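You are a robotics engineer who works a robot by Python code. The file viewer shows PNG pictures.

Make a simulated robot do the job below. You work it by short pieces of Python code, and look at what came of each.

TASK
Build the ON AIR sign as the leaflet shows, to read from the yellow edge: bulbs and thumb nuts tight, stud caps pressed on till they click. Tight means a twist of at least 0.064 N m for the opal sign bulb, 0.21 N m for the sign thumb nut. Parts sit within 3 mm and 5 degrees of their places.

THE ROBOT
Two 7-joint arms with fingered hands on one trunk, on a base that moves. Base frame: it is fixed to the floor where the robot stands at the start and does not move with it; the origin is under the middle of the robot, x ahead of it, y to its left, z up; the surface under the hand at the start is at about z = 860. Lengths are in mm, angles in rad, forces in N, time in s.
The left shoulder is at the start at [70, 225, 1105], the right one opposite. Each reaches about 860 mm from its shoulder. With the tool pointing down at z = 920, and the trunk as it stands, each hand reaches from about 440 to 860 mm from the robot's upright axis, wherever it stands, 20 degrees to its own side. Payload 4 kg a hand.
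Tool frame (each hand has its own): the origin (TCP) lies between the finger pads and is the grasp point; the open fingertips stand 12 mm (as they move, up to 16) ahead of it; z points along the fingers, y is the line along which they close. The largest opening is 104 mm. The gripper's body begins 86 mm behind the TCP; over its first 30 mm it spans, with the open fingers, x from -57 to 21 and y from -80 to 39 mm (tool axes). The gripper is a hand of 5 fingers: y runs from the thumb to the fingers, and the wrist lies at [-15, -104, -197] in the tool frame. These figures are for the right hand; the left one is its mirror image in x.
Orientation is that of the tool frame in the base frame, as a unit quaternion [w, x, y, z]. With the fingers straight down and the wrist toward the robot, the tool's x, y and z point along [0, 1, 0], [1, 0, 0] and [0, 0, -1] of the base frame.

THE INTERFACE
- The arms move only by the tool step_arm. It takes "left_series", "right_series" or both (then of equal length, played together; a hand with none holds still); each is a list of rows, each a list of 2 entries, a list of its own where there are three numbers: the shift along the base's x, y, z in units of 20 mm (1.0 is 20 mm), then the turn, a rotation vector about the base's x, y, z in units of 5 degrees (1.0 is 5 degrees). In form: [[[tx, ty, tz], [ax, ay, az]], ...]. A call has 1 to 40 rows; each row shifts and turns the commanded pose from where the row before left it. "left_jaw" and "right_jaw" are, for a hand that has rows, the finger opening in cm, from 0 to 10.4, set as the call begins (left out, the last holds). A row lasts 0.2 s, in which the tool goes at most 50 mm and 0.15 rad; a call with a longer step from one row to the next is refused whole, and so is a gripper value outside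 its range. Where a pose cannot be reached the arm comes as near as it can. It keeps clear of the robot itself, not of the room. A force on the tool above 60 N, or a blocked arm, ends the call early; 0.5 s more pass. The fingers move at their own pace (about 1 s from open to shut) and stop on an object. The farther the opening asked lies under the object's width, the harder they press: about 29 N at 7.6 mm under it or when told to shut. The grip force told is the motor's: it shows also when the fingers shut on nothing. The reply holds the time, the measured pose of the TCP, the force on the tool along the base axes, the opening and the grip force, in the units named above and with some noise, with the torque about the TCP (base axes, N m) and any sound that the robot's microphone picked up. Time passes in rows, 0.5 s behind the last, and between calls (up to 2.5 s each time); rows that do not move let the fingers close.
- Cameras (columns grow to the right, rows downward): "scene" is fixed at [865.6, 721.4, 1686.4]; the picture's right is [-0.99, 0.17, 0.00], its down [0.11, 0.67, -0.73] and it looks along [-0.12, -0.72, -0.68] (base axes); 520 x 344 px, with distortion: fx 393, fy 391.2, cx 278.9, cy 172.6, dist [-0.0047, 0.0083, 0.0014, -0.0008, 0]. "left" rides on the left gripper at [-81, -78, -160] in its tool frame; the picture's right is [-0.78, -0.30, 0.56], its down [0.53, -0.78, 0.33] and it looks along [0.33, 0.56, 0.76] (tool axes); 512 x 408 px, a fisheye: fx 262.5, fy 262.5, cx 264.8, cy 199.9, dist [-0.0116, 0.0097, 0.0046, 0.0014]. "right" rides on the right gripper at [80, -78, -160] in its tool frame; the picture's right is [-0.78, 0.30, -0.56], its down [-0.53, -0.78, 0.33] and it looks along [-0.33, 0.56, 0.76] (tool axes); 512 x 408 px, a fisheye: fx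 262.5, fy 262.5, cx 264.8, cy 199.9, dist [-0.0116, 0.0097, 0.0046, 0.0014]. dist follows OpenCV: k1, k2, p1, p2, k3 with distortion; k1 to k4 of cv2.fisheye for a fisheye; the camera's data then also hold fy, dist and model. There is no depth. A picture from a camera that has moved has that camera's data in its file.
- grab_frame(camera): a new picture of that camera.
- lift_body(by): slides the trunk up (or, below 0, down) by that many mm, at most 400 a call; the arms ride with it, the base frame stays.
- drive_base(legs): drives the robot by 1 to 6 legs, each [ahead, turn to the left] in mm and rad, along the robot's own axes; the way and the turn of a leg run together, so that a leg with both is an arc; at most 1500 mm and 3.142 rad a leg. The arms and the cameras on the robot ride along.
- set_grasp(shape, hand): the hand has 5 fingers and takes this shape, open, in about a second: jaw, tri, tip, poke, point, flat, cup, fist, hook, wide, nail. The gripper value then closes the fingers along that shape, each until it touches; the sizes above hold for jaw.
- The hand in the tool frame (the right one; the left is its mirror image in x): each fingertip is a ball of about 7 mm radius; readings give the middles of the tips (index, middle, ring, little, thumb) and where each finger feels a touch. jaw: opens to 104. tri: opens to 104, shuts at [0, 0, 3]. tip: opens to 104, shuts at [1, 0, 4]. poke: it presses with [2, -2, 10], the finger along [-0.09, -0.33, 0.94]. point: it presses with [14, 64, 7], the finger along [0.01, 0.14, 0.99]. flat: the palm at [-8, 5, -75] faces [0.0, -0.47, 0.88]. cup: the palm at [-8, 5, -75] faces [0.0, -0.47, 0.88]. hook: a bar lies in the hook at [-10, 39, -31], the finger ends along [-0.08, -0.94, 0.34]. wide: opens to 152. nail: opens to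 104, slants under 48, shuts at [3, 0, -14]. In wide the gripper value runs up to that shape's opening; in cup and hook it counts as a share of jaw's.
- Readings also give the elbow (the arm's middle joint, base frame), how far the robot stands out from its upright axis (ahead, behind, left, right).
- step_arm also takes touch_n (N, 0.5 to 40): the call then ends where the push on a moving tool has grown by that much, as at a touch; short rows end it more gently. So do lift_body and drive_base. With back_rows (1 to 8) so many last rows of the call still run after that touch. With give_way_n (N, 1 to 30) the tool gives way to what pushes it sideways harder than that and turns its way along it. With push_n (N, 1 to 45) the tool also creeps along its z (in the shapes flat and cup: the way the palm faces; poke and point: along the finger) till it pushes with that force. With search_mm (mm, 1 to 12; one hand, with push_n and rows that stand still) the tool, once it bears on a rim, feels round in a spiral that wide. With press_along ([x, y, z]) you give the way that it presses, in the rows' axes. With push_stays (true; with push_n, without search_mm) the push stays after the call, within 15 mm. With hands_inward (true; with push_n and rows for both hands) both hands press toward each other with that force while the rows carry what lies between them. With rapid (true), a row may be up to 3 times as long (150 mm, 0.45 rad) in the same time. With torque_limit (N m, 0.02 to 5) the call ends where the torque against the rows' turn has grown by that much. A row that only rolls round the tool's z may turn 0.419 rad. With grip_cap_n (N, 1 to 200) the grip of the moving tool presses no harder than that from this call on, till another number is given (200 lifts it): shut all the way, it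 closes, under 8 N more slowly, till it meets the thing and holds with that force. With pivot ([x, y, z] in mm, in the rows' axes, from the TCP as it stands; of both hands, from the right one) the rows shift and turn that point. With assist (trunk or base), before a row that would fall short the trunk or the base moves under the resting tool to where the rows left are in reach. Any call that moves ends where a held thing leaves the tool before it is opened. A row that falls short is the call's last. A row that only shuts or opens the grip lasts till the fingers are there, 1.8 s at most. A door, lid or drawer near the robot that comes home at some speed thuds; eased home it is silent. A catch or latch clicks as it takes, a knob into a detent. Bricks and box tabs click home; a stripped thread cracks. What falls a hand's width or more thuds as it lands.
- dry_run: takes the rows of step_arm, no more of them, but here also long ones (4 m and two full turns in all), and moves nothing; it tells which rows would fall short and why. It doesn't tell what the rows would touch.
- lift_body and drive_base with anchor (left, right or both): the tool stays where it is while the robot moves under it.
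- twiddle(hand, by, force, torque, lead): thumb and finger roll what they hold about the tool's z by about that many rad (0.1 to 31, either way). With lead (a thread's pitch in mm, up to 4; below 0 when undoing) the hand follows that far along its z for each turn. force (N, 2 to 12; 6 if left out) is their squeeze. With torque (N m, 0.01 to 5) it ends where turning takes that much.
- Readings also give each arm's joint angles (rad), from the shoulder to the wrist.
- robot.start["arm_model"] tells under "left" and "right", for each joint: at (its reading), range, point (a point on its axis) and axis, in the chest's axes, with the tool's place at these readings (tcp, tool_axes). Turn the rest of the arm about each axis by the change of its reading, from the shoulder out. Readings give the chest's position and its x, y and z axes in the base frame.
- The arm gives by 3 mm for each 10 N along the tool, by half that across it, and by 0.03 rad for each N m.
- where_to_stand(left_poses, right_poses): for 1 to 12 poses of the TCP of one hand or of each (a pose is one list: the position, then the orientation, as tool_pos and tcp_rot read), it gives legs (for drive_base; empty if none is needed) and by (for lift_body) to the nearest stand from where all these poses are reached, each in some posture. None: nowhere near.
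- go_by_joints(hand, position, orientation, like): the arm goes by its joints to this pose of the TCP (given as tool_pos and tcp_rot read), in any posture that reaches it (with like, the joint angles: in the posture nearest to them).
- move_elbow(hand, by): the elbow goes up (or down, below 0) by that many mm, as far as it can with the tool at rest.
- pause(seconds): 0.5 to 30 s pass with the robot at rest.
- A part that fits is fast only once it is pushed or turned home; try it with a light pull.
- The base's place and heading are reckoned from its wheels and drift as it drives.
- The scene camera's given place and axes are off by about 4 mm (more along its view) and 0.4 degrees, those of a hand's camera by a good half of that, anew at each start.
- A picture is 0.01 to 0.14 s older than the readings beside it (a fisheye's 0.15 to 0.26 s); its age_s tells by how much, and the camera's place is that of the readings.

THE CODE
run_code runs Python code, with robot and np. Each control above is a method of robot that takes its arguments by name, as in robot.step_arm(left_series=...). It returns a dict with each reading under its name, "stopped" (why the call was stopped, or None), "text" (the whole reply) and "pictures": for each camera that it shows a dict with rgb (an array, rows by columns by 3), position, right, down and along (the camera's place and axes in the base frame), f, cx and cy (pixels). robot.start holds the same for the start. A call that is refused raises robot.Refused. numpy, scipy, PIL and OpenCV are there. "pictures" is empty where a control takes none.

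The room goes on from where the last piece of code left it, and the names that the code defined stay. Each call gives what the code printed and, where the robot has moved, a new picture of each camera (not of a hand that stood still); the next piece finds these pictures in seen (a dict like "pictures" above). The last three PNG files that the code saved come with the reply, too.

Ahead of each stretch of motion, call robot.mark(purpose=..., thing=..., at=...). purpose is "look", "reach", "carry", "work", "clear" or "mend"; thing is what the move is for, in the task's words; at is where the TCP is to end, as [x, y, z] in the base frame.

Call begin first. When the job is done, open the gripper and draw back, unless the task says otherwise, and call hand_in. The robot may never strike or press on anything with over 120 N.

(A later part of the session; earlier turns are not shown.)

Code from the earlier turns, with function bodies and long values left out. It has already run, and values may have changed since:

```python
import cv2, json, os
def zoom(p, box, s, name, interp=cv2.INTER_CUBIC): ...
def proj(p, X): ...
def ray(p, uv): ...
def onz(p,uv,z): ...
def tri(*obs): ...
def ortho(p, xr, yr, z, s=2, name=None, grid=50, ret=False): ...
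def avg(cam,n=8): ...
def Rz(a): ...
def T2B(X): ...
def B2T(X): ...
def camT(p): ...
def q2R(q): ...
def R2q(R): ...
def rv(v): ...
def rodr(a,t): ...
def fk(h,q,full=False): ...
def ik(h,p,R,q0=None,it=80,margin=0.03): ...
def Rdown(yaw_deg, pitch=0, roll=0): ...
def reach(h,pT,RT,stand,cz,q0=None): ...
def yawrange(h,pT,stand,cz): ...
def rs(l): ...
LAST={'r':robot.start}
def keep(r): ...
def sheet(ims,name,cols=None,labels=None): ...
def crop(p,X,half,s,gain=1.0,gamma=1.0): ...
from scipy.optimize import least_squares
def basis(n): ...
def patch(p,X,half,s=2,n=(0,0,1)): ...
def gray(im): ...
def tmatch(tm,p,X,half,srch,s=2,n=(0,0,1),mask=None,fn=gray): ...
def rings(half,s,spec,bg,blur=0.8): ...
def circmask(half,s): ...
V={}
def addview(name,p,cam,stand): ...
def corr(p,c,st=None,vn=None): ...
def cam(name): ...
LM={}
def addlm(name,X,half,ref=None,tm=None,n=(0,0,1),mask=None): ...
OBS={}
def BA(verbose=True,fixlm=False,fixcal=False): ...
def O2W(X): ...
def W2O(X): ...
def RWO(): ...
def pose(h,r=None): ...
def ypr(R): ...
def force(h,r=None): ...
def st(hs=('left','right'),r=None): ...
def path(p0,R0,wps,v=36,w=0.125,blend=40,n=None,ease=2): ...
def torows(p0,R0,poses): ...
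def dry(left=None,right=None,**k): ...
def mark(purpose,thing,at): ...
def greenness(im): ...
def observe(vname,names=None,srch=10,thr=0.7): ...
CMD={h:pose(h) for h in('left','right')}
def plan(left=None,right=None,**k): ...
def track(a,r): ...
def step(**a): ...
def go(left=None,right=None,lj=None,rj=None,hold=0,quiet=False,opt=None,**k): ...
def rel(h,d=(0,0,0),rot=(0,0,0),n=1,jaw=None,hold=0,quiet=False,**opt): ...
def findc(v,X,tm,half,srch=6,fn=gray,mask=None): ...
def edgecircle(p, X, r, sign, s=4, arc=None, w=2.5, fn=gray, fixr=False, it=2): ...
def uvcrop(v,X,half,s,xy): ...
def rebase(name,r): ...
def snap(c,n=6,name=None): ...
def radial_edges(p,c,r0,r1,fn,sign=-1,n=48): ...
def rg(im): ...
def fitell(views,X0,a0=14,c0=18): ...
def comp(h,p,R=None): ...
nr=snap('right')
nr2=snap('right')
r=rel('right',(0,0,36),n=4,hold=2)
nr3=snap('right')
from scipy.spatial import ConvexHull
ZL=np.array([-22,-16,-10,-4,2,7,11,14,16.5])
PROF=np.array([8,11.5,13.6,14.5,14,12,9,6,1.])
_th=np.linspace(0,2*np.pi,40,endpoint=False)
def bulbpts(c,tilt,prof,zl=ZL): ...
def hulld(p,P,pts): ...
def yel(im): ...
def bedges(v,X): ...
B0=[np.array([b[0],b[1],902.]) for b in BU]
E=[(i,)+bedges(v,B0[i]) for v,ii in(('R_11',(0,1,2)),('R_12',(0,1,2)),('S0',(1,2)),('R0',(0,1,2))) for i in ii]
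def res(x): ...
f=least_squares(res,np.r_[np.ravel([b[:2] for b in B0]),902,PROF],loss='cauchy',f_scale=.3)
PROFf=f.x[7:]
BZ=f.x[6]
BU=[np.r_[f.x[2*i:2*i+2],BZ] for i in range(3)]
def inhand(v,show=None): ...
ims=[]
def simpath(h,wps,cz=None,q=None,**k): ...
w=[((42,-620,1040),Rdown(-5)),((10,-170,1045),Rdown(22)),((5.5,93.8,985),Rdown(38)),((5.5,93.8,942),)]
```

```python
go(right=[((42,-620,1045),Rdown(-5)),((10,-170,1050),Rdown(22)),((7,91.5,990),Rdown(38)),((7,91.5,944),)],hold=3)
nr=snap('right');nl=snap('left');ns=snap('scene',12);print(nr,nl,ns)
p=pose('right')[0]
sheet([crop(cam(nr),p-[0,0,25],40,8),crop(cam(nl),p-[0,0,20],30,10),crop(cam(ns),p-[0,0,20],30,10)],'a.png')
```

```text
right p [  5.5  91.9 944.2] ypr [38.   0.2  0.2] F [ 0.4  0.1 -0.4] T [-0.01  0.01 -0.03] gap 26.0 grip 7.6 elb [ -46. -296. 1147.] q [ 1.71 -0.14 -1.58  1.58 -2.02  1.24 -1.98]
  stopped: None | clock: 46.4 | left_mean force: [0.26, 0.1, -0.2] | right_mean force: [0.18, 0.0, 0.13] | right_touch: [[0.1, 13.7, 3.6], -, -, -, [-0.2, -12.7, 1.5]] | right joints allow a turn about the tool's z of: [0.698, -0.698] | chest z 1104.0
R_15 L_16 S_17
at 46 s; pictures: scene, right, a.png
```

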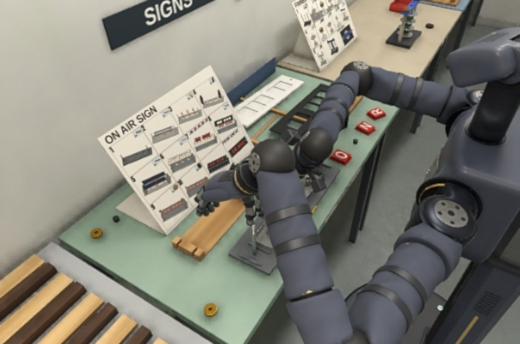

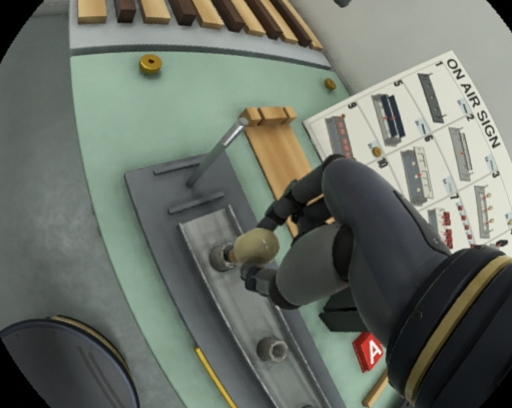

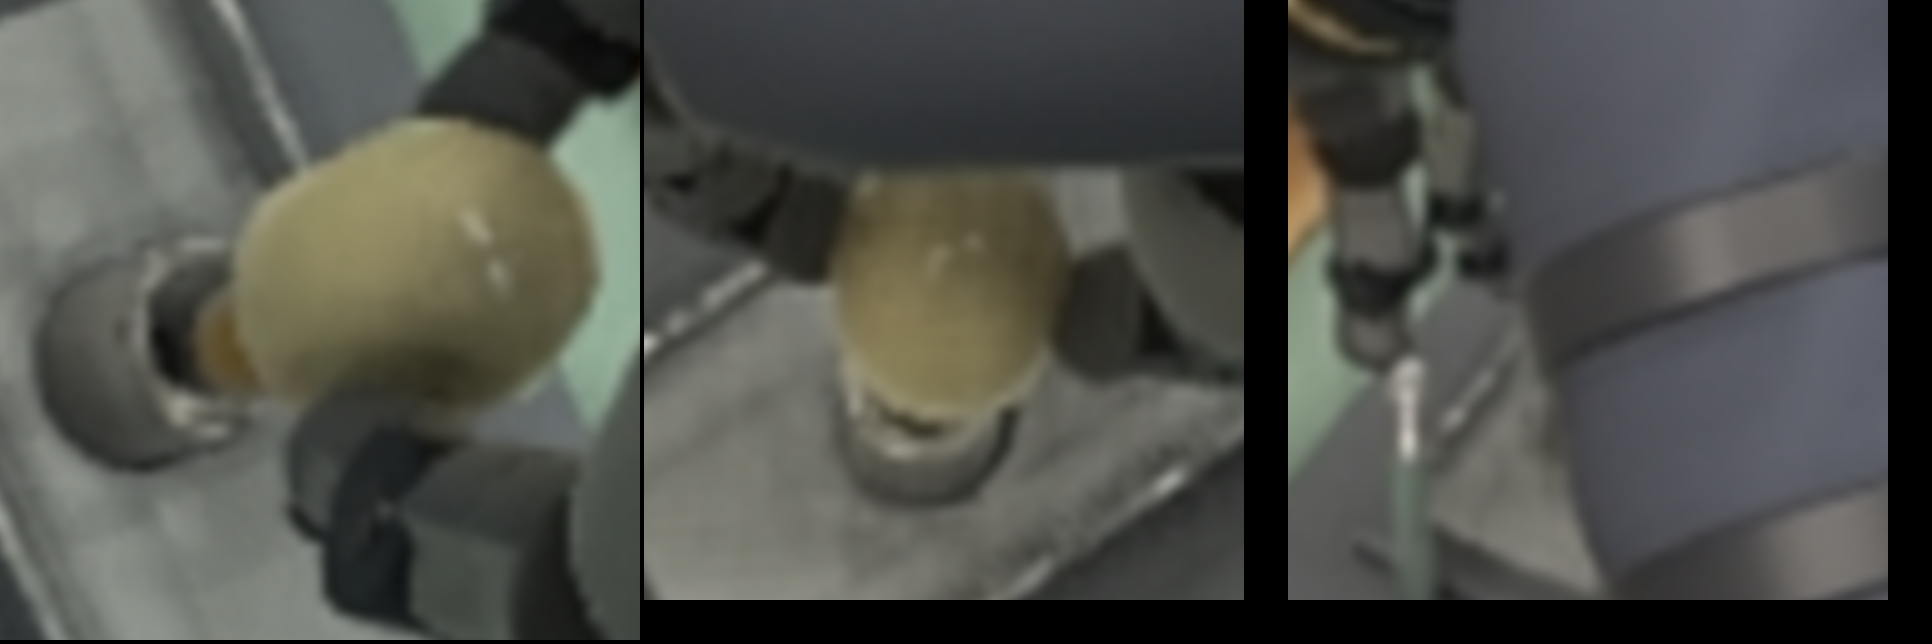

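```python
print(observe(nr,['nut1','nut2','sM','A'],srch=6,thr=.75)[1])
BA()
def ring(X,r,R=None):
    P=np.stack([r*np.cos(_th),r*np.sin(_th),0*_th],-1); return (P if R is None else P@R.T)+np.array(X,float)
def overlay(v,X,half,s,curves,gain=1,gamma=1):
    p=cam(v); im=crop(p,X,half,s,gain,gamma).copy(); u0=proj(p,X)-half
    for P,col in curves:
        cv2.polylines(im,[np.int32((proj(p,P)-u0)*s*16)],True,col,1,cv2.LINE_AA,4)
    return im
def brass(im): im=im.astype(np.float32); return (im[...,0]-im[...,2])
p,R=pose('right'); S=LM['sL']['X']
c,ax,e,im=inhand(nr); print(np.round(c,1),np.round(np.degrees(ax[:2]),1),e)
tipW=p+R@np.array([2.0,-1.5,38]); print('tip',tipW,'sock',S)
cur=[(ring(S,7.2),(0,255,0)),(ring(S,10.9),(0,255,0)),(ring(S-[0,0,20],10.9),(0,255,0)),(ring(tipW,6.3),(255,0,0)),(ring(p+R@[1.9,-1,0],13.8),(0,0,255)),(ring(p+R@[1.9,-1,16],13.8),(0,0,255))]
sheet([overlay(nr,p-[0,0,25],40,8,cur,1.3),overlay(nl,p-[0,0,20],30,10,cur,1.3),im],'a.png')
```

```text
['R_15 nut1 0.98', 'R_15 nut2 0.83', 'R_15 sM 0.93', 'R_15 A 0.95']
cost 36.3 n 253
sL [  5.6  94.1 893.4] [0.4 0.5 2. ] 5
sM [  3.7 -10.8 893.3] [0.5 0.5 1.9] 7
sR [   1.7 -115.8  893.6] [0.5 0.5 2. ] 5
bL [152.3 -34.1 927.9] [0.5 0.5 2. ] 9
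bR [  47.9 -418.9  928.5] [0.7 0.6 2. ] 4
nut1 [ 17.8 346.7 873.1] [0.5 0.5 2. ] 5
kL [ 169.6 -296.6  886.9] [0.7 0.7 2.1] 4
A [ 150.7 -136.6  874.4] [0.6 0.6 2. ] 10
I [  64.4 -277.1  874.7] [0.6 0.6 2.1] 4
O [ -36.5 -286.9  874.9] [0.6 0.6 2.1] 4
N [ -52.  -477.3  874.5] [0.7 0.6 2.1] 5
R [ -60.9 -578.6  876.3] [0.7 0.7 2.2] 5
f1 [109.9 323.4 860. ] [0.5 0.5 2. ] 4
f2 [213.5 312.8 860.5] [0.6 0.5 2. ] 4
f3 [317.7 302.1 860.4] [0.6 0.5 2.1] 4
nut2 [401.4 314.4 873.8] [0.9 0.6 2.1] 4
left [-0.24 -0.12  0.45  0.09  0.1   0.11] [1.2  0.76 1.52 0.07 0.07 0.06]
right [-0.92 -0.12 -0.21 -0.31  0.06  0.  ] [1.14 0.92 1.53 0.06 0.06 0.05]
scene [-2.61 -1.31  0.37  0.1   0.79 -0.35] [1.68 2.5  1.78 0.11 0.08 0.08]
stand 0 [-2.01 -9.58 -1.  ]
big [('L0', 'nut1', [0.46, -0.23])]
[ 3.1 -1.7 -4.1] [ 2.5 -5.5] 0.2211164675027817
tip [  3.1518963   92.70136609 906.20183031] sock [  5.58691467  94.09548724 893.42644615]
at 46 s; pictures: a.png
```

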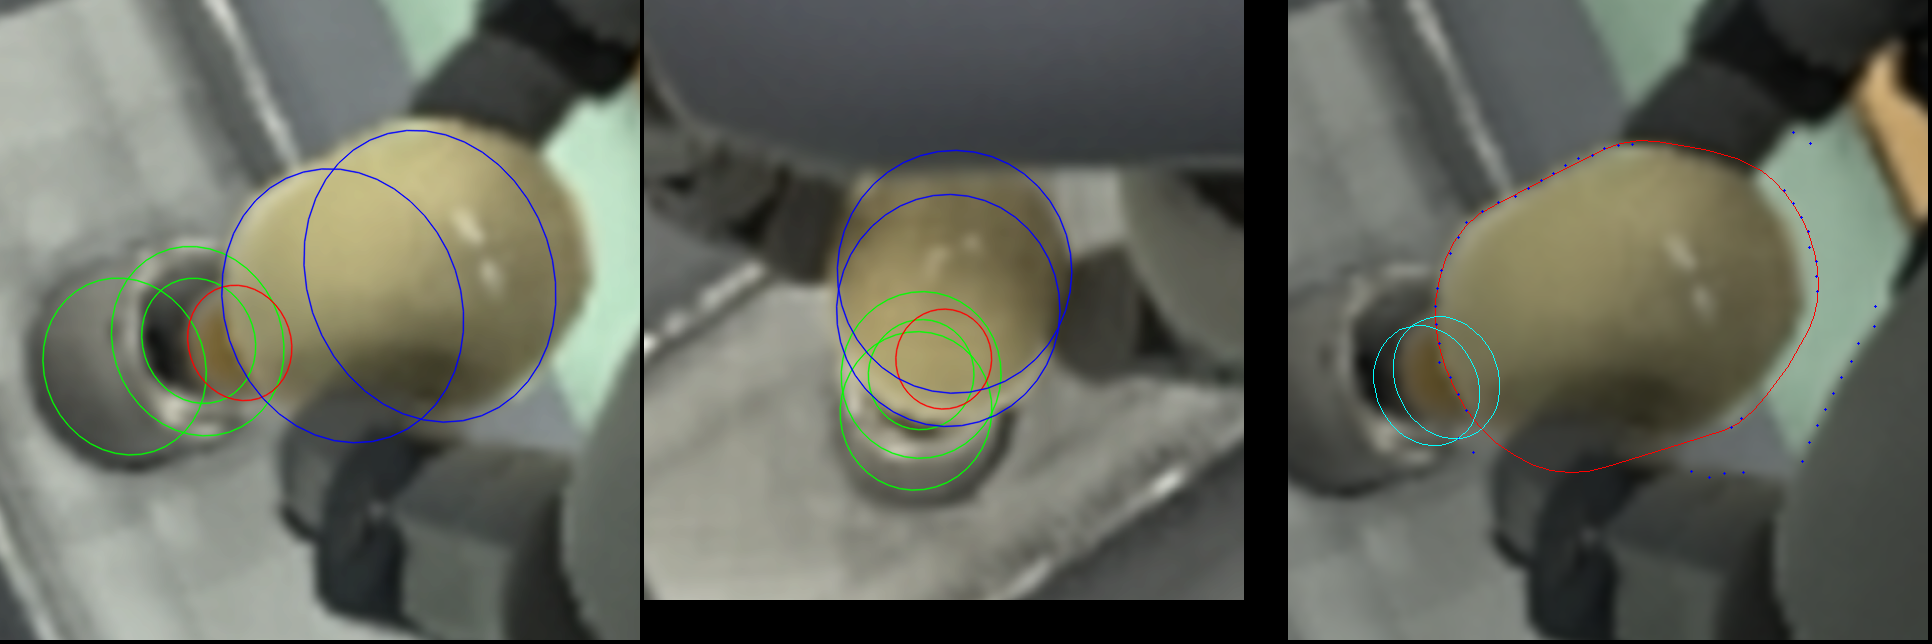

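```python
rel('right',(2.2,1.5,-7),n=2,hold=1)
r=rel('right',(0,0,-22),n=8,touch_n=2)
nr=snap('right');p=pose('right')[0]
sheet([crop(cam(nr),p-[0,0,25],40,8,1.3)],'a.png')
```

```text
right p [  8.1  93.6 935.5] ypr [38.   0.2  0.2] F [ 0.4  0.3 -0.2] T [-0.02 -0.   -0.04] gap 26.0 grip 8.1 elb [ -44. -295. 1144.] q [ 1.69 -0.15 -1.6   1.57 -2.03  1.22 -1.98]
  stopped: None | clock: 47.2 | right_touch: [[1.4, 13.8, 4.0], -, -, -, [0.1, -13.5, 2.5]] | right joints allow a turn about the tool's z of: [0.698, -0.698] | chest z 1104.0
right p [  7.8  94.7 928.9] ypr [38.   0.2  0.2] F [-1.5 -0.1 -3.3] T [ 0.03 -0.02 -0.02] gap 26.0 grip 7.9 elb [ -45. -292. 1142.] q [ 1.68 -0.15 -1.61  1.57 -2.05  1.22 -1.98]
  stopped: stopped in row 4 (right hand): the force on the tool changed by as much as was asked; the commanded pose now lies on the row's line, as far along as the tool got | clock: 48.6 | right_touch: [[1.0, 11.9, 3.1], -, -, -, [0.5, -14.5, 3.1]] | right joints allow a turn about the tool's z of: [0.698, -0.698] | stopped in row 4 (right hand): the force on the tool changed by as much as was asked; the commanded pose now lies on the row's line, as far along as the tool got | chest z 1104.0
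at 49 s; pictures: scene, right, a.png
```

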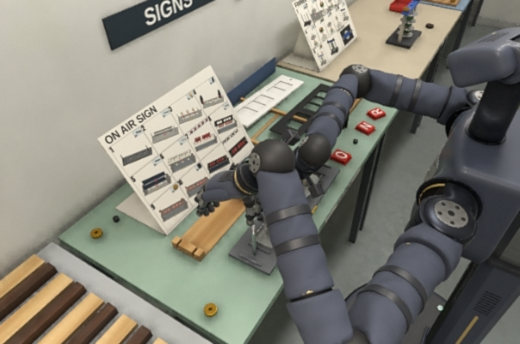

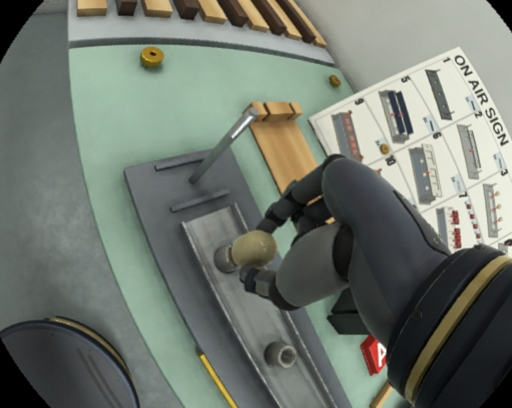

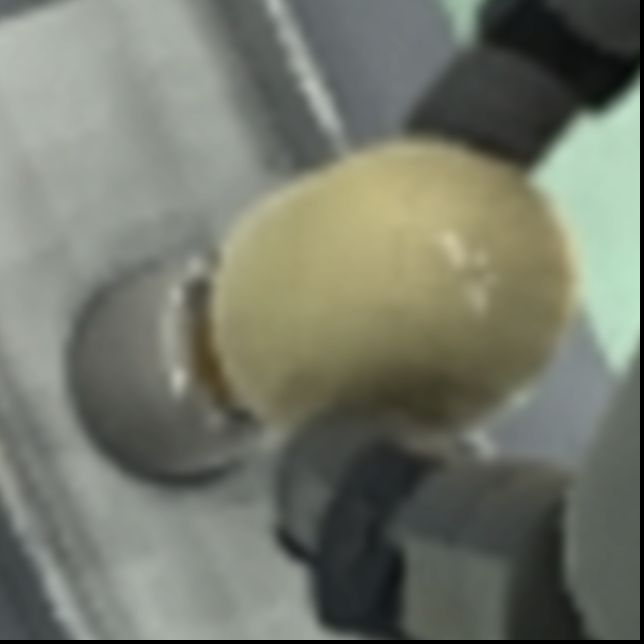

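```python
mark('work','opal sign bulb',(5.5,93.8,922))
rel('right',(-2.2,-0.9,-0.5),n=1,hold=1)
r=keep(robot.twiddle(hand='right',by=6.3,force=6,torque=0.09,lead=2.8)); CMD['right']=pose('right'); st('right'); print(r['right_fingertips'])
nr=snap('right');p=pose('right')[0]
sheet([crop(cam(nr),p-[0,0,25],40,8,1.3)],'a.png')
```

```text
right p [  5.8  91.9 930.8] ypr [38.   0.2  0.2] F [ 2.3  1.6 -0.4] T [ 0.05 -0.03  0.01] gap 25.9 grip 8.2 elb [ -41. -297. 1140.] q [ 1.69 -0.14 -1.61  1.59 -2.05  1.22 -1.97]
  stopped: None | clock: 49.9 | right_touch: [[0.5, 13.7, 4.3], -, -, -, [0.1, -13.5, 1.7]] | right joints allow a turn about the tool's z of: [0.698, -0.698] | chest z 1104.0
right p [  6.3  92.7 927.4] ypr [38.   0.1 -0.2] F [ 0.1  0.3 -0.4] T [-0.01  0.01  0.03] gap 29.9 grip 0.1 elb [ -45. -291. 1141.] q [ 1.69 -0.15 -1.61  1.58 -2.05  1.22 -1.97]
  stopped: None | clock: 68.4 | fingers rolled: 6.336 | strokes: 9 | chest z 1104.0
[[7.1, 22.1, 5.0], [-9.2, -2.9, -51.4], [-25.6, -5.9, -59.3], [-36.8, -6.0, -65.3], [-7.1, -23.1, 3.2]]
at 68 s; pictures: scene, right, a.png
```

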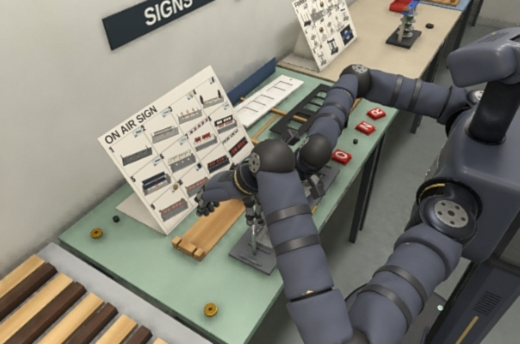

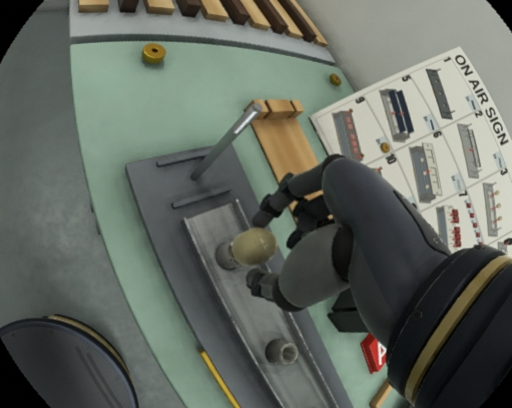

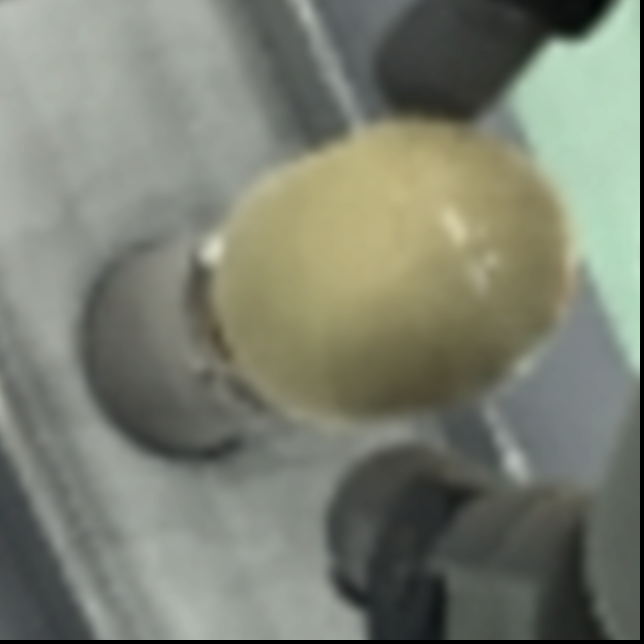

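```python
def bulbz(v,S,z0):
    p,pts=bedges(v,np.r_[S[:2],z0]); pt,Rt=V[v]['pose'] 
    f=least_squares(lambda x:np.r_[hulld(p,bulbpts(np.r_[x[1:3],x[0]],(0,0),PROFf),pts),(x[1:3]-S[:2])*3],np.r_[z0,S[:2]],loss='cauchy',f_scale=.3); return np.round(f.x,1)
print(bulbz('R_18',S,930),bulbz(nr,S,927))
rel('right',(-0.5,1.0,0),n=1,quiet=True)
r=keep(robot.twiddle(hand='right',by=12.6,force=6,torque=0.09,lead=2.8)); CMD['right']=pose('right'); st('right'); print(r['right_fingertips'])
nr=snap('right');p=pose('right')[0]; print(bulbz(nr,S,p[2]))
sheet([crop(cam(nr),p-[0,0,25],40,8,1.3)],'a.png')
```

```text
[934.    0.9  94.8] [929.    2.8  95. ]
right p [  6.2  93.7 921.4] ypr [42.6 -0.2  0.3] F [-0.8  0.1 -0.2] T [-0.   -0.01  0.  ] gap 34.6 grip 0.1 elb [ -45. -297. 1143.] q [ 1.68 -0.13 -1.63  1.58 -2.02  1.15 -2.05]
  stopped: the twist at the wrist rose to the torque asked for | clock: 119.5 | left_mean force: [0.05, -0.04, 0.17] | right_mean force: [0.26, 0.45, 0.12] | fingers rolled: 9.704 | strokes: 15 | stopped: the twist at the wrist rose to the torque asked for | chest z 1104.0
[[0.7, 24.4, 3.6], [-8.6, -4.4, -48.3], [-25.1, -6.6, -56.4], [-36.3, -8.2, -62.0], [0.0, -25.5, 2.8]]
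[922.7   2.8  93.8]
at 120 s; pictures: scene, right, a.png
```

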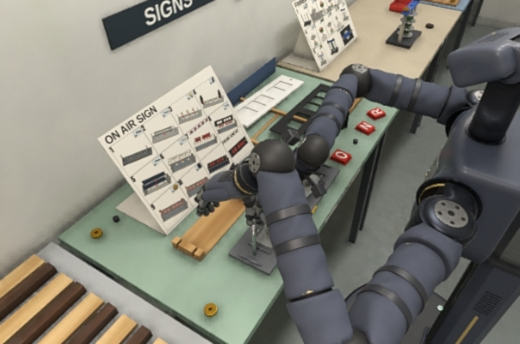

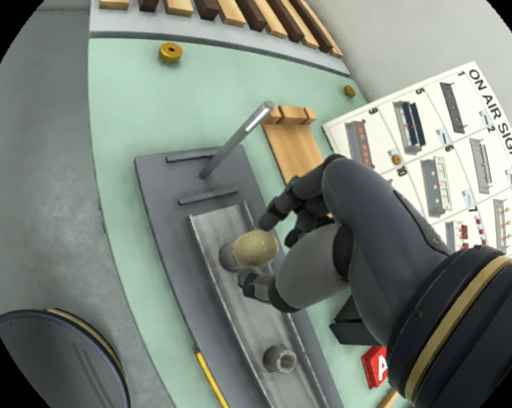

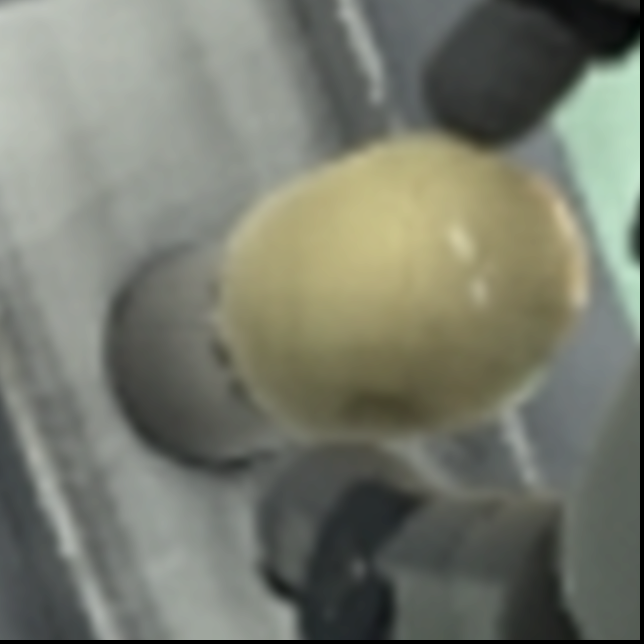

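```python
def check(v,names,srch=6):
    for k in names:
        observe(v,[k],srch=srch,thr=.7)
        if (v,k) in OBS: print(v,k,np.round(onz(cam(v),OBS.pop((v,k)),LM[k]['X'][2])-LM[k]['X'],1)[:2])
check(nr,['sM','nut1','A'])
mark('clear','opal sign bulb',(6,93,1000))
p0=CMD['right'][0]
go(right=[((p0[0],p0[1],975),)],rj=46,quiet=True,ease=1)
mark('reach','opal sign bulb',(44,-587,904))
go(right=[((8,60,1020),Rdown(38)),((12,-190,1030),Rdown(20)),((43,-570,990),Rdown(-5)),((44,-587,935),)],rj=46,hold=3)
nr=snap('right'); check(nr,['N','R','bR'])
p=pose('right')[0]
print(bulbz(nr,BU[1],903.5))
```

```text
R_20 sM [-0.3 -0.9]
R_20 nut1 [-0.3 -1.3]
R_20 A [-1.8 -0.4]
right p [  43.4 -586.7  936.4] ypr [-4.7  0.1 -0. ] F [ 0.9  0.1 -0.3] T [0.01 0.01 0.  ] gap 45.6 grip 0.0 elb [-354. -686. 1106.] q [ 1.61  1.58 -1.52  1.97 -1.85  1.08 -2.62]
  stopped: None | clock: 126.7 | left_mean force: [0.02, -0.07, 0.12] | right_mean force: [-0.06, -0.04, -0.02] | right joints allow a turn about the tool's z of: [5.76, -0.175] | chest z 1105.7
R_21 N [-0.4 -0.6]
R_21 R [ 0.8 -1.7]
R_21 bR [ 0.8 -0.5]
[ 906.1   43.6 -586.2]
at 127 s; pictures: scene, right
```

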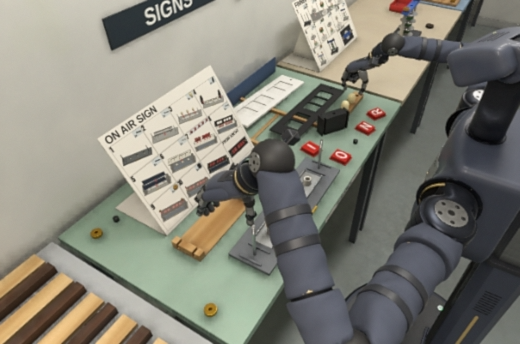

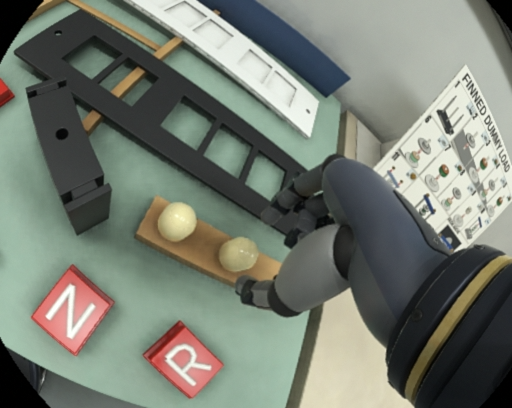

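```python
observe(nr,['N','R','bR','kL'],srch=5,thr=.75); BA(False)
def refit(idx,views):
    E=[(i,)+bedges(v,BU[i]) for v in views for i in idx]
    def res(x):
        return np.concatenate([hulld(p,bulbpts(np.r_[x[2*idx.index(i):2*idx.index(i)+2],x[-1]],(0,0),PROFf),pts) for i,p,pts in E])
    f=least_squares(res,np.r_[np.ravel([BU[i][:2] for i in idx]),903.5],loss='cauchy',f_scale=.3); print(np.round(f.x,1),np.median(np.abs(f.fun)))
    for k,i in enumerate(idx): BU[i]=np.r_[f.x[2*k:2*k+2],f.x[-1]]
refit([0,1],['R_11','R_12',nr,'R0'])
def settle(h,target,tol=0.7,zt=1.5,tries=2):
    for i in range(tries):
        e=np.array(target,float)-pose(h)[0]
        if np.abs(e[:2]).max()<tol and abs(e[2])<zt: break
        rel(h,e*0.85,n=1,hold=1,quiet=True)
    st(h)
tg=np.r_[BU[1][:2]-[0.5,0.3],903.5]
go(right=[(tg,)],rj=42,v=14,hold=1)
settle('right',tg)
r=rel('right',jaw=15,n=2,grip_cap_n=8); print(r['right_fingertips'])
nr=snap('right'); c,ax,e,im=inhand(nr); print(np.round(c,1),np.round(np.degrees(ax[:2]),1),e); sheet([im],'a.png')
```

```text
[  45.5 -526.8   43.4 -586.3  904.3] 0.24736582163303478
right p [  43.9 -585.5  903. ] ypr [-4.7 -0.  -0.1] F [-0.2  0.2 -0.2] T [-0.04 -0.   -0.01] gap 42.5 grip 0.0 elb [-355. -687. 1103.] q [ 1.54  1.59 -1.56  1.98 -1.9   0.99 -2.58]
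  stopped: None | clock: 127.9 | right joints allow a turn about the tool's z of: [5.76, -0.175] | chest z 1105.7
right p [  44.2 -587.2  902.8] ypr [-4.7  0.1 -0. ] F [-0.9  0.3 -0.4] T [-0.02  0.02  0.04] gap 42.5 grip 0.0 elb [-358. -688. 1104.] q [ 1.54  1.6  -1.56  1.98 -1.9   0.98 -2.59]
  stopped: None | clock: 129.1 | right joints allow a turn about the tool's z of: [5.76, -0.175] | chest z 1105.7
right p [  44.2 -587.2  902.8] ypr [-4.7  0.1 -0. ] F [-0.6 -0.   0.1] T [0.01 0.02 0.  ] gap 26.5 grip 7.4 elb [-358. -688. 1104.] q [ 1.54  1.6  -1.56  1.98 -1.9   0.98 -2.59]
  stopped: None | clock: 130.4 | left_mean force: [0.16, -0.02, 0.12] | right_mean force: [0.23, -0.48, 0.04] | right_touch: [[0.6, 14.0, 2.9], -, -, -, [1.8, -13.9, 1.6]] | right joints allow a turn about the tool's z of: [5.76, -0.175] | chest z 1105.7
[[-0.4, 18.6, 3.1], [-8.4, -3.1, -53.9], [-24.9, -7.2, -61.9], [-35.6, -8.2, -67.3], [-0.1, -18.8, 2.4]]
[ 2.1 -0.2  0.1] [3.2 1.1] 0.4365835789158421
at 130 s; pictures: scene, right, a.png
```

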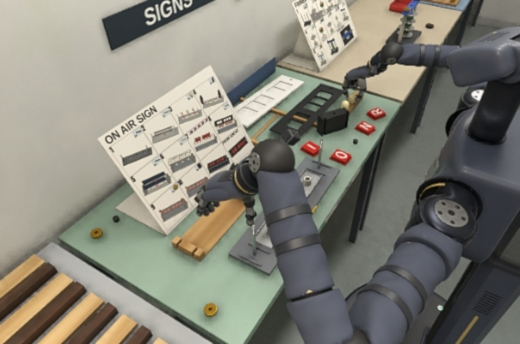

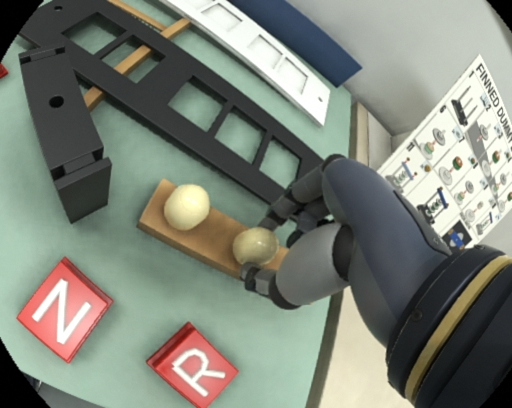

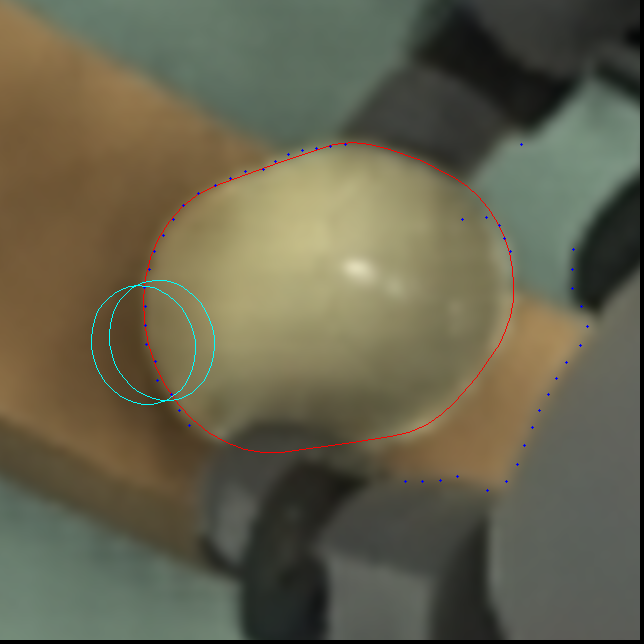

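```python
mark('carry','opal sign bulb',(4,-11,928))
p0=CMD['right'][0]
go(right=[((p0[0],p0[1],940),)],v=14,quiet=True,ease=1)
go(right=[((42,-560,1045),Rdown(-5)),((10,-170,1050),Rdown(15)),((4.8,-11.8,1010),Rdown(20)),((4.8,-11.8,940),)],hold=3)
def bulbview(S,off):
    nr=snap('right'); p,R=pose('right'); tipW=p+R@np.array([off[0],off[1],37.5]); print(nr,'tip',np.round(tipW,1),'sock',np.round(S,1))
    cur=[(ring(S,7.2),(0,255,0)),(ring(S,10.9),(0,255,0)),(ring(S-[0,0,21],10.9),(0,255,0)),(ring(tipW,6.3),(255,0,0))]
    sheet([overlay(nr,p-[0,0,28],32,12,cur,1.3),crop(cam(nr),p-[0,0,28],32,12,1.3)],'a.png'); return nr
nr=bulbview(LM['sM']['X'],(1.3,-0.7)); check(nr,['sR','A','nut1'])
```

```text
right p [  6.5 -10.1 939.5] ypr [20.3  0.1 -0.1] F [ 0.2 -0.2  0.6] T [ 0.01  0.01 -0.01] gap 26.1 grip 8.5 elb [ -36. -367. 1151.] q [ 1.71  0.08 -1.59  1.89 -2.09  1.44 -1.65]
  stopped: None | clock: 136.9 | left_mean force: [-0.09, -0.02, -0.11] | right_mean force: [0.16, 0.03, -0.16] | right_touch: [[1.0, 13.8, 4.2], -, -, -, [0.9, -13.7, 2.1]] | right joints allow a turn about the tool's z of: [1.396, -0.873] | chest z 1105.8
R_23 tip [  5.4  -9.1 902. ] sock [  3.6 -11.1 893.5]
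R_23 sR [-1.1  1.5]
R_23 nut1 [ 0.2 -0.4]
at 137 s; pictures: scene, right, a.png
```

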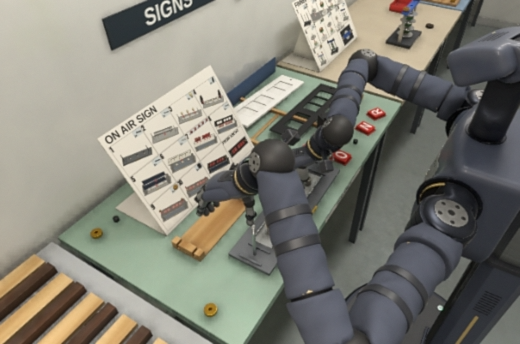

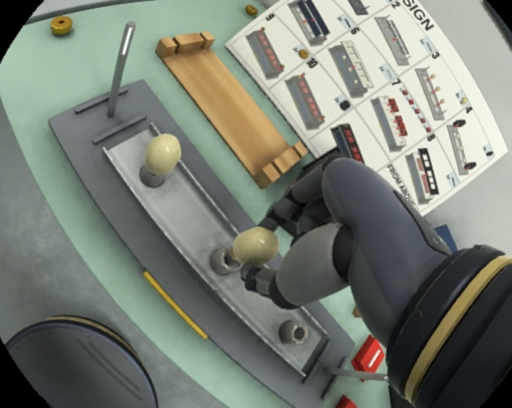

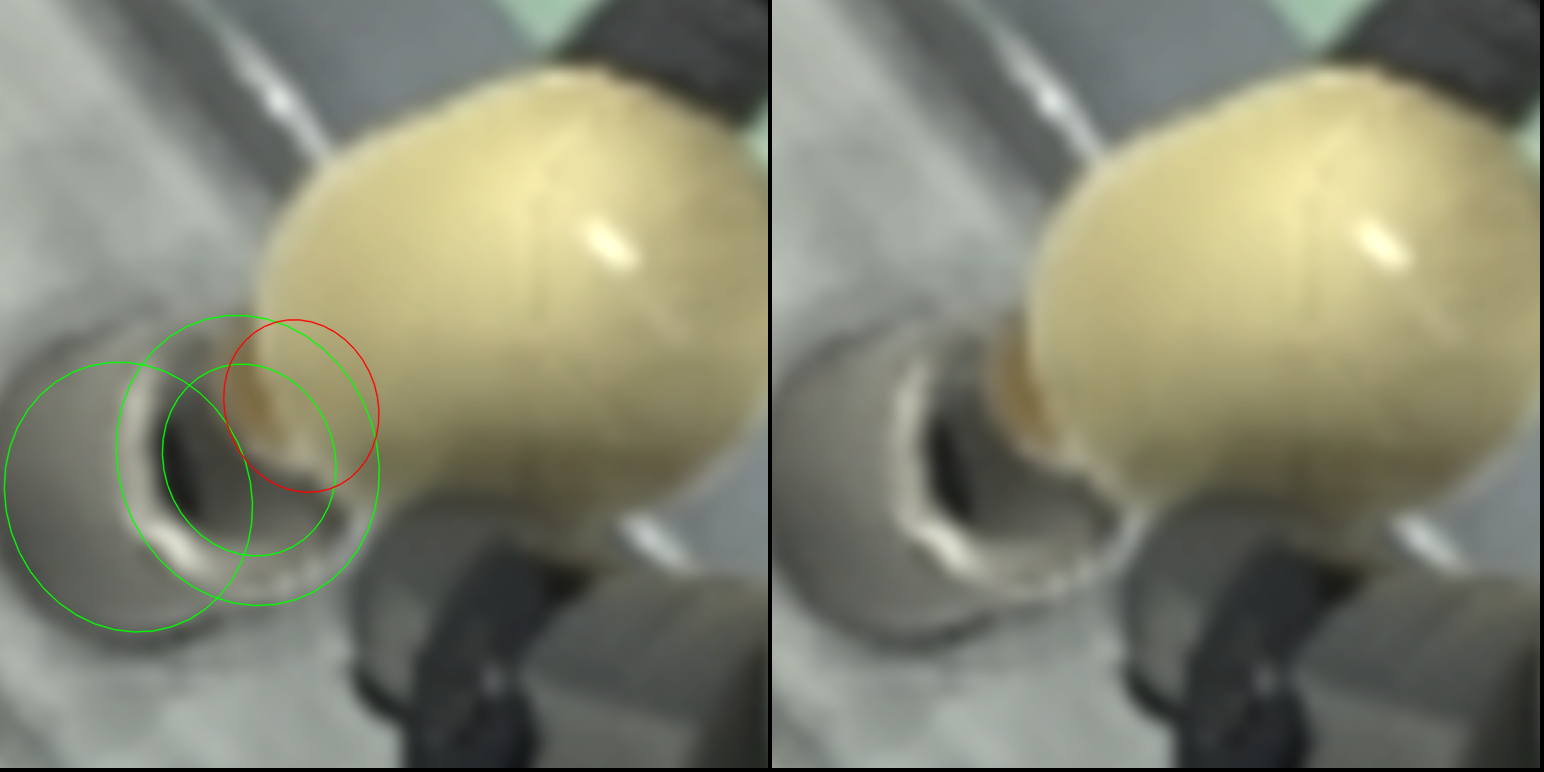

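```python
tip=onz(cam(nr),proj(cam(nr),[5.4,-9.1,902])+[-0.3,-1.0],902); S=LM['sM']['X']; print(tip)
tg=pose('right')[0]+np.r_[S[:2]-tip[:2],-5]
rel('right',tg-pose('right')[0],n=2,hold=1,quiet=True); settle('right',tg,tol=.8,zt=3)
r=rel('right',(0,0,-14),n=7,touch_n=2)
nr=snap('right');p=pose('right')[0]
sheet([crop(cam(nr),p-[0,0,25],40,8,1.3)],'a.png')
```

```text
[  5.82493074  -8.30589758 902.        ]
right p [  4.2 -13.1 934.7] ypr [20.3  0.2  0. ] F [-0.  -0.3  0.8] T [-0.02 -0.01  0.01] gap 26.1 grip 8.0 elb [ -38. -372. 1149.] q [ 1.7   0.09 -1.6   1.9  -2.1   1.44 -1.64]
  stopped: None | clock: 139.3 | right_touch: [[0.7, 13.9, 4.1], -, -, -, [0.4, -13.3, 1.2]] | right joints allow a turn about the tool's z of: [1.571, -0.873] | chest z 1105.8
right p [  4.2 -11.7 927.5] ypr [20.3  0.1 -0.1] F [0.1 0.8 0.7] T [ 0.01  0.07 -0.04] gap 25.6 grip 8.4 elb [ -39. -369. 1143.] q [ 1.69  0.08 -1.62  1.9  -2.12  1.44 -1.63]
  stopped: stopped in row 6 (right hand): the force on the tool changed by as much as was asked; the commanded pose now lies on the row's line, as far along as the tool got | clock: 141.0 | right_touch: [[-0.7, 14.5, 3.3], -, -, -, [0.2, -12.5, 2.4]] | right joints allow a turn about the tool's z of: [1.571, -0.873] | stopped in row 6 (right hand): the force on the tool changed by as much as was asked; the commanded pose now lies on the row's line, as far along as the tool got | chest z 1105.8
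at 141 s; pictures: scene, right, a.png
```

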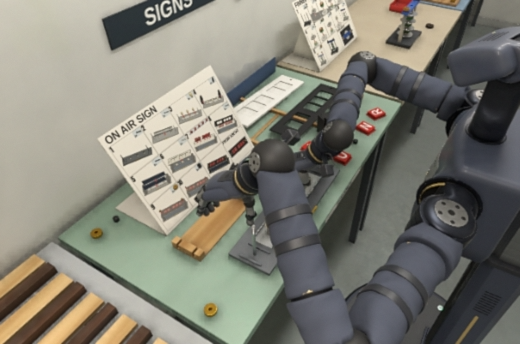

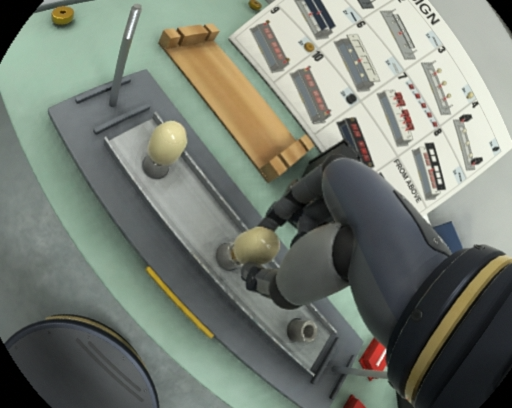

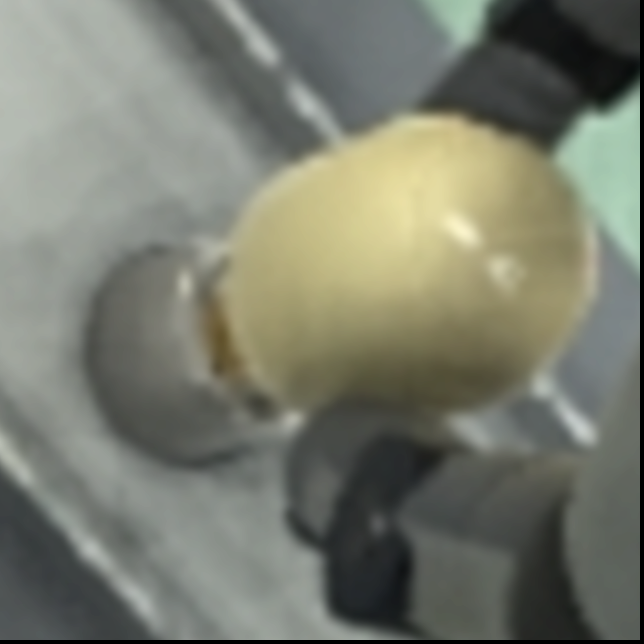

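```python
mark('work','opal sign bulb',(4,-11,920))
r=keep(robot.twiddle(hand='right',by=20,force=6,torque=0.09,lead=2.8)); CMD['right']=pose('right'); st('right'); print(r['right_fingertips'])
nr=snap('right');p=pose('right')[0]; print(bulbz(nr,LM['sM']['X'],921),bulbz(nr,LM['sL']['X'],921))
sheet([crop(cam(nr),p-[0,0,25],40,8,1.3)],'a.png')
```

```text
right p [  3.5 -10.  919.1] ypr [-3.1  0.   0.6] F [-0.9  0.6  0.1] T [ 0.03  0.01 -0.04] gap 31.8 grip 0.1 elb [ -38. -326. 1143.] q [ 1.69 -0.05 -1.64  1.81 -2.09  1.68 -1.25]
  stopped: the twist at the wrist rose to the torque asked for | clock: 196.3 | left_mean force: [0.03, -0.02, -0.03] | right_mean force: [0.09, -0.12, 0.22] | fingers rolled: 14.818 | strokes: 22 | stopped: the twist at the wrist rose to the torque asked for | chest z 1105.8
[[0.2, 24.6, 4.3], [-9.2, -3.0, -48.0], [-24.7, -6.4, -55.9], [-35.8, -7.6, -62.0], [-0.1, -23.5, 2.8]]
[922.5   0.9  -8.2] [922.8   2.5  95. ]
at 196 s; pictures: scene, right, a.png
```

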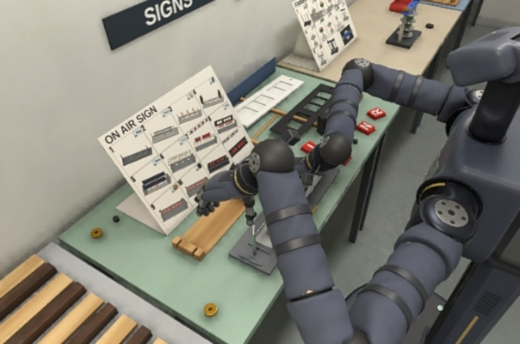

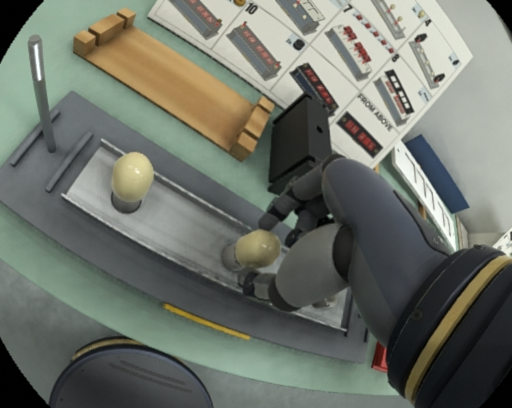

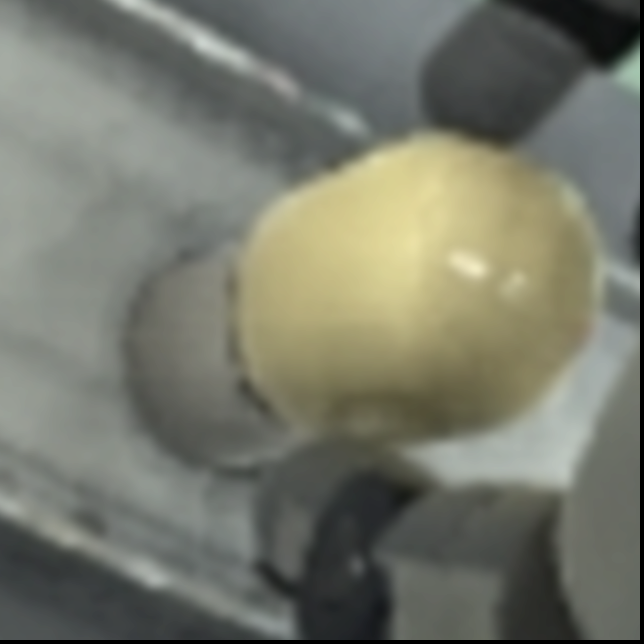

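```python
mark('clear','opal sign bulb',(4,-11,1000))
p0=CMD['right'][0]
go(right=[((p0[0],p0[1],975),)],rj=46,quiet=True,ease=1)
mark('reach','opal sign bulb',(45.5,-527,904))
go(right=[((6,-40,1020),Rdown(-3)),((12,-190,1030),Rdown(-4)),((44,-515,1000),Rdown(-5)),((44.3,-526.8,935),),((44.3,-526.8,903.5),)],rj=43,hold=2,v=32)
tg=np.r_[BU[0][:2]-[0.3,0.3],903.5]
settle('right',tg,tol=1.0)
nr=snap('right'); check(nr,['N','bR']); c,ax,e,im=inhand(nr); print(np.round(c,1),np.round(np.degrees(ax[:2]),1),e); sheet([im],'a.png')
```

```text
right p [  45.2 -526.8  902.1] ypr [-4.9 -0.  -0.4] F [-0.4  0.3 -0.6] T [0.02 0.05 0.01] gap 42.6 grip 0.1 elb [-331. -686. 1108.] q [ 1.59  1.51 -1.61  2.1  -2.03  1.06 -2.35]
  stopped: None | clock: 202.2 | left_mean force: [-0.21, 0.09, 0.18] | right_mean force: [0.34, 0.05, -0.26] | right joints allow a turn about the tool's z of: [5.585, -0.349] | chest z 1106.3
right p [  45.2 -526.8  902.1] ypr [-4.9 -0.  -0.4] F [-0.4  0.3 -0.6] T [0.02 0.05 0.01] gap 42.6 grip 0.1 elb [-331. -686. 1108.] q [ 1.59  1.51 -1.61  2.1  -2.03  1.06 -2.35]
  stopped: None | clock: 202.2 | left_mean force: [-0.21, 0.09, 0.18] | right_mean force: [0.34, 0.05, -0.26] | right joints allow a turn about the tool's z of: [5.585, -0.349] | chest z 1106.3
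R_26 N [0.6 1.5]
R_26 bR [-0.5  0.9]
[ 3.1 -1.2 -4.3] [0.1 1. ] 0.23803331692522534
at 202 s; pictures: scene, right, a.png
```

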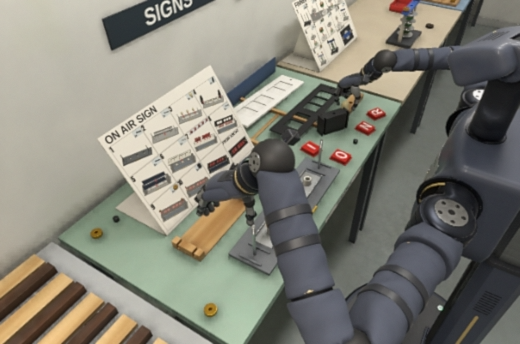

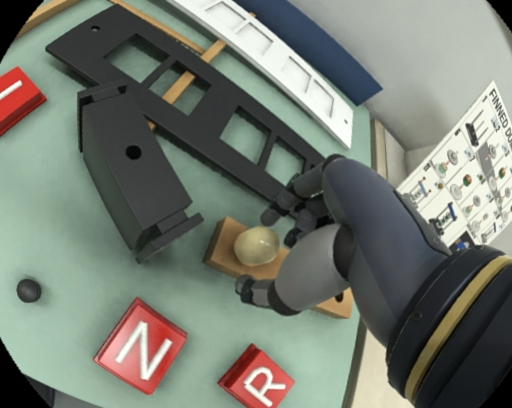

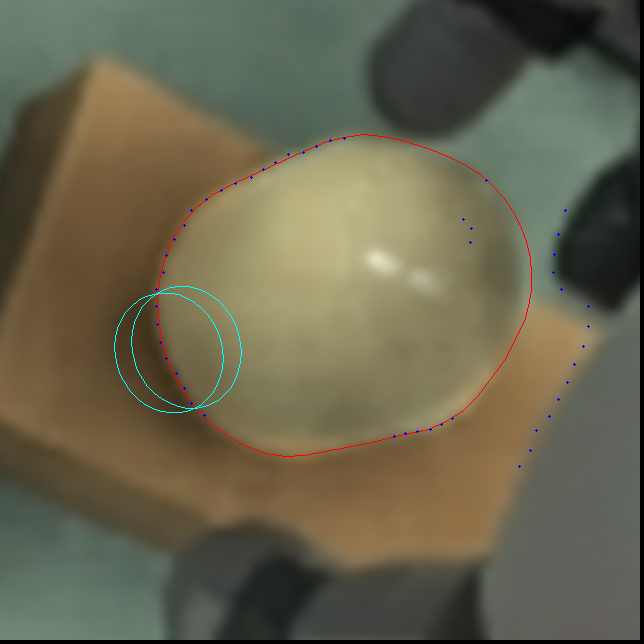

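```python
r=rel('right',jaw=15,n=2,grip_cap_n=8); print(r['right_fingertips'])
mark('carry','opal sign bulb',(2,-116,928))
p0=CMD['right'][0]
go(right=[((p0[0],p0[1],940),)],v=14,quiet=True,ease=1)
go(right=[((42,-505,1045),Rdown(-3)),((5,-170,1050),Rdown(22)),((1.5,-117.5,1030),Rdown(25)),((1.5,-117.5,940),)],hold=3,blend=25)
nr=bulbview(LM['sR']['X'],(1.3,0)); check(nr,['O','A','bL'])
```

```text
right p [  45.3 -527.3  902.1] ypr [-4.9 -0.  -0.4] F [ 1.4 -0.1 -1.5] T [-0.   -0.03  0.04] gap 22.5 grip 8.4 elb [-330. -683. 1105.] q [ 1.59  1.51 -1.61  2.1  -2.03  1.06 -2.36]
  stopped: None | clock: 203.7 | left_mean force: [0.11, -0.07, -0.02] | right_mean force: [0.36, -0.23, 0.07] | right_touch: [[0.8, 13.0, 3.8], -, -, -, [0.7, -15.1, 2.0]] | right joints allow a turn about the tool's z of: [5.585, -0.349] | chest z 1106.3
[[-0.3, 18.6, 3.5], [-8.2, -3.3, -54.1], [-25.1, -6.8, -61.6], [-35.8, -7.2, -67.7], [-0.7, -20.0, 2.2]]
right p [   1.9 -119.4  941.1] ypr [24.8  0.1 -0.2] F [0.3 0.3 0. ] T [ 0.01 -0.   -0.01] gap 22.1 grip 8.4 elb [ -64. -483. 1158.] q [ 1.75  0.44 -1.64  2.17 -2.07  1.33 -1.77]
  stopped: None | clock: 209.4 | left_mean force: [0.39, -0.19, 0.02] | right_mean force: [0.13, -0.37, -0.34] | right_touch: [[0.4, 13.1, 3.6], -, -, -, [0.5, -14.6, 2.4]] | right joints allow a turn about the tool's z of: [5.76, -0.698] | chest z 1106.2
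R_27 tip [   1.5 -118.3  903.6] sock [   1.6 -116.1  893.9]
R_27 O [ 0.2 -0.9]
R_27 bL [ 1.  -0.7]
at 209 s; pictures: scene, right, a.png
```

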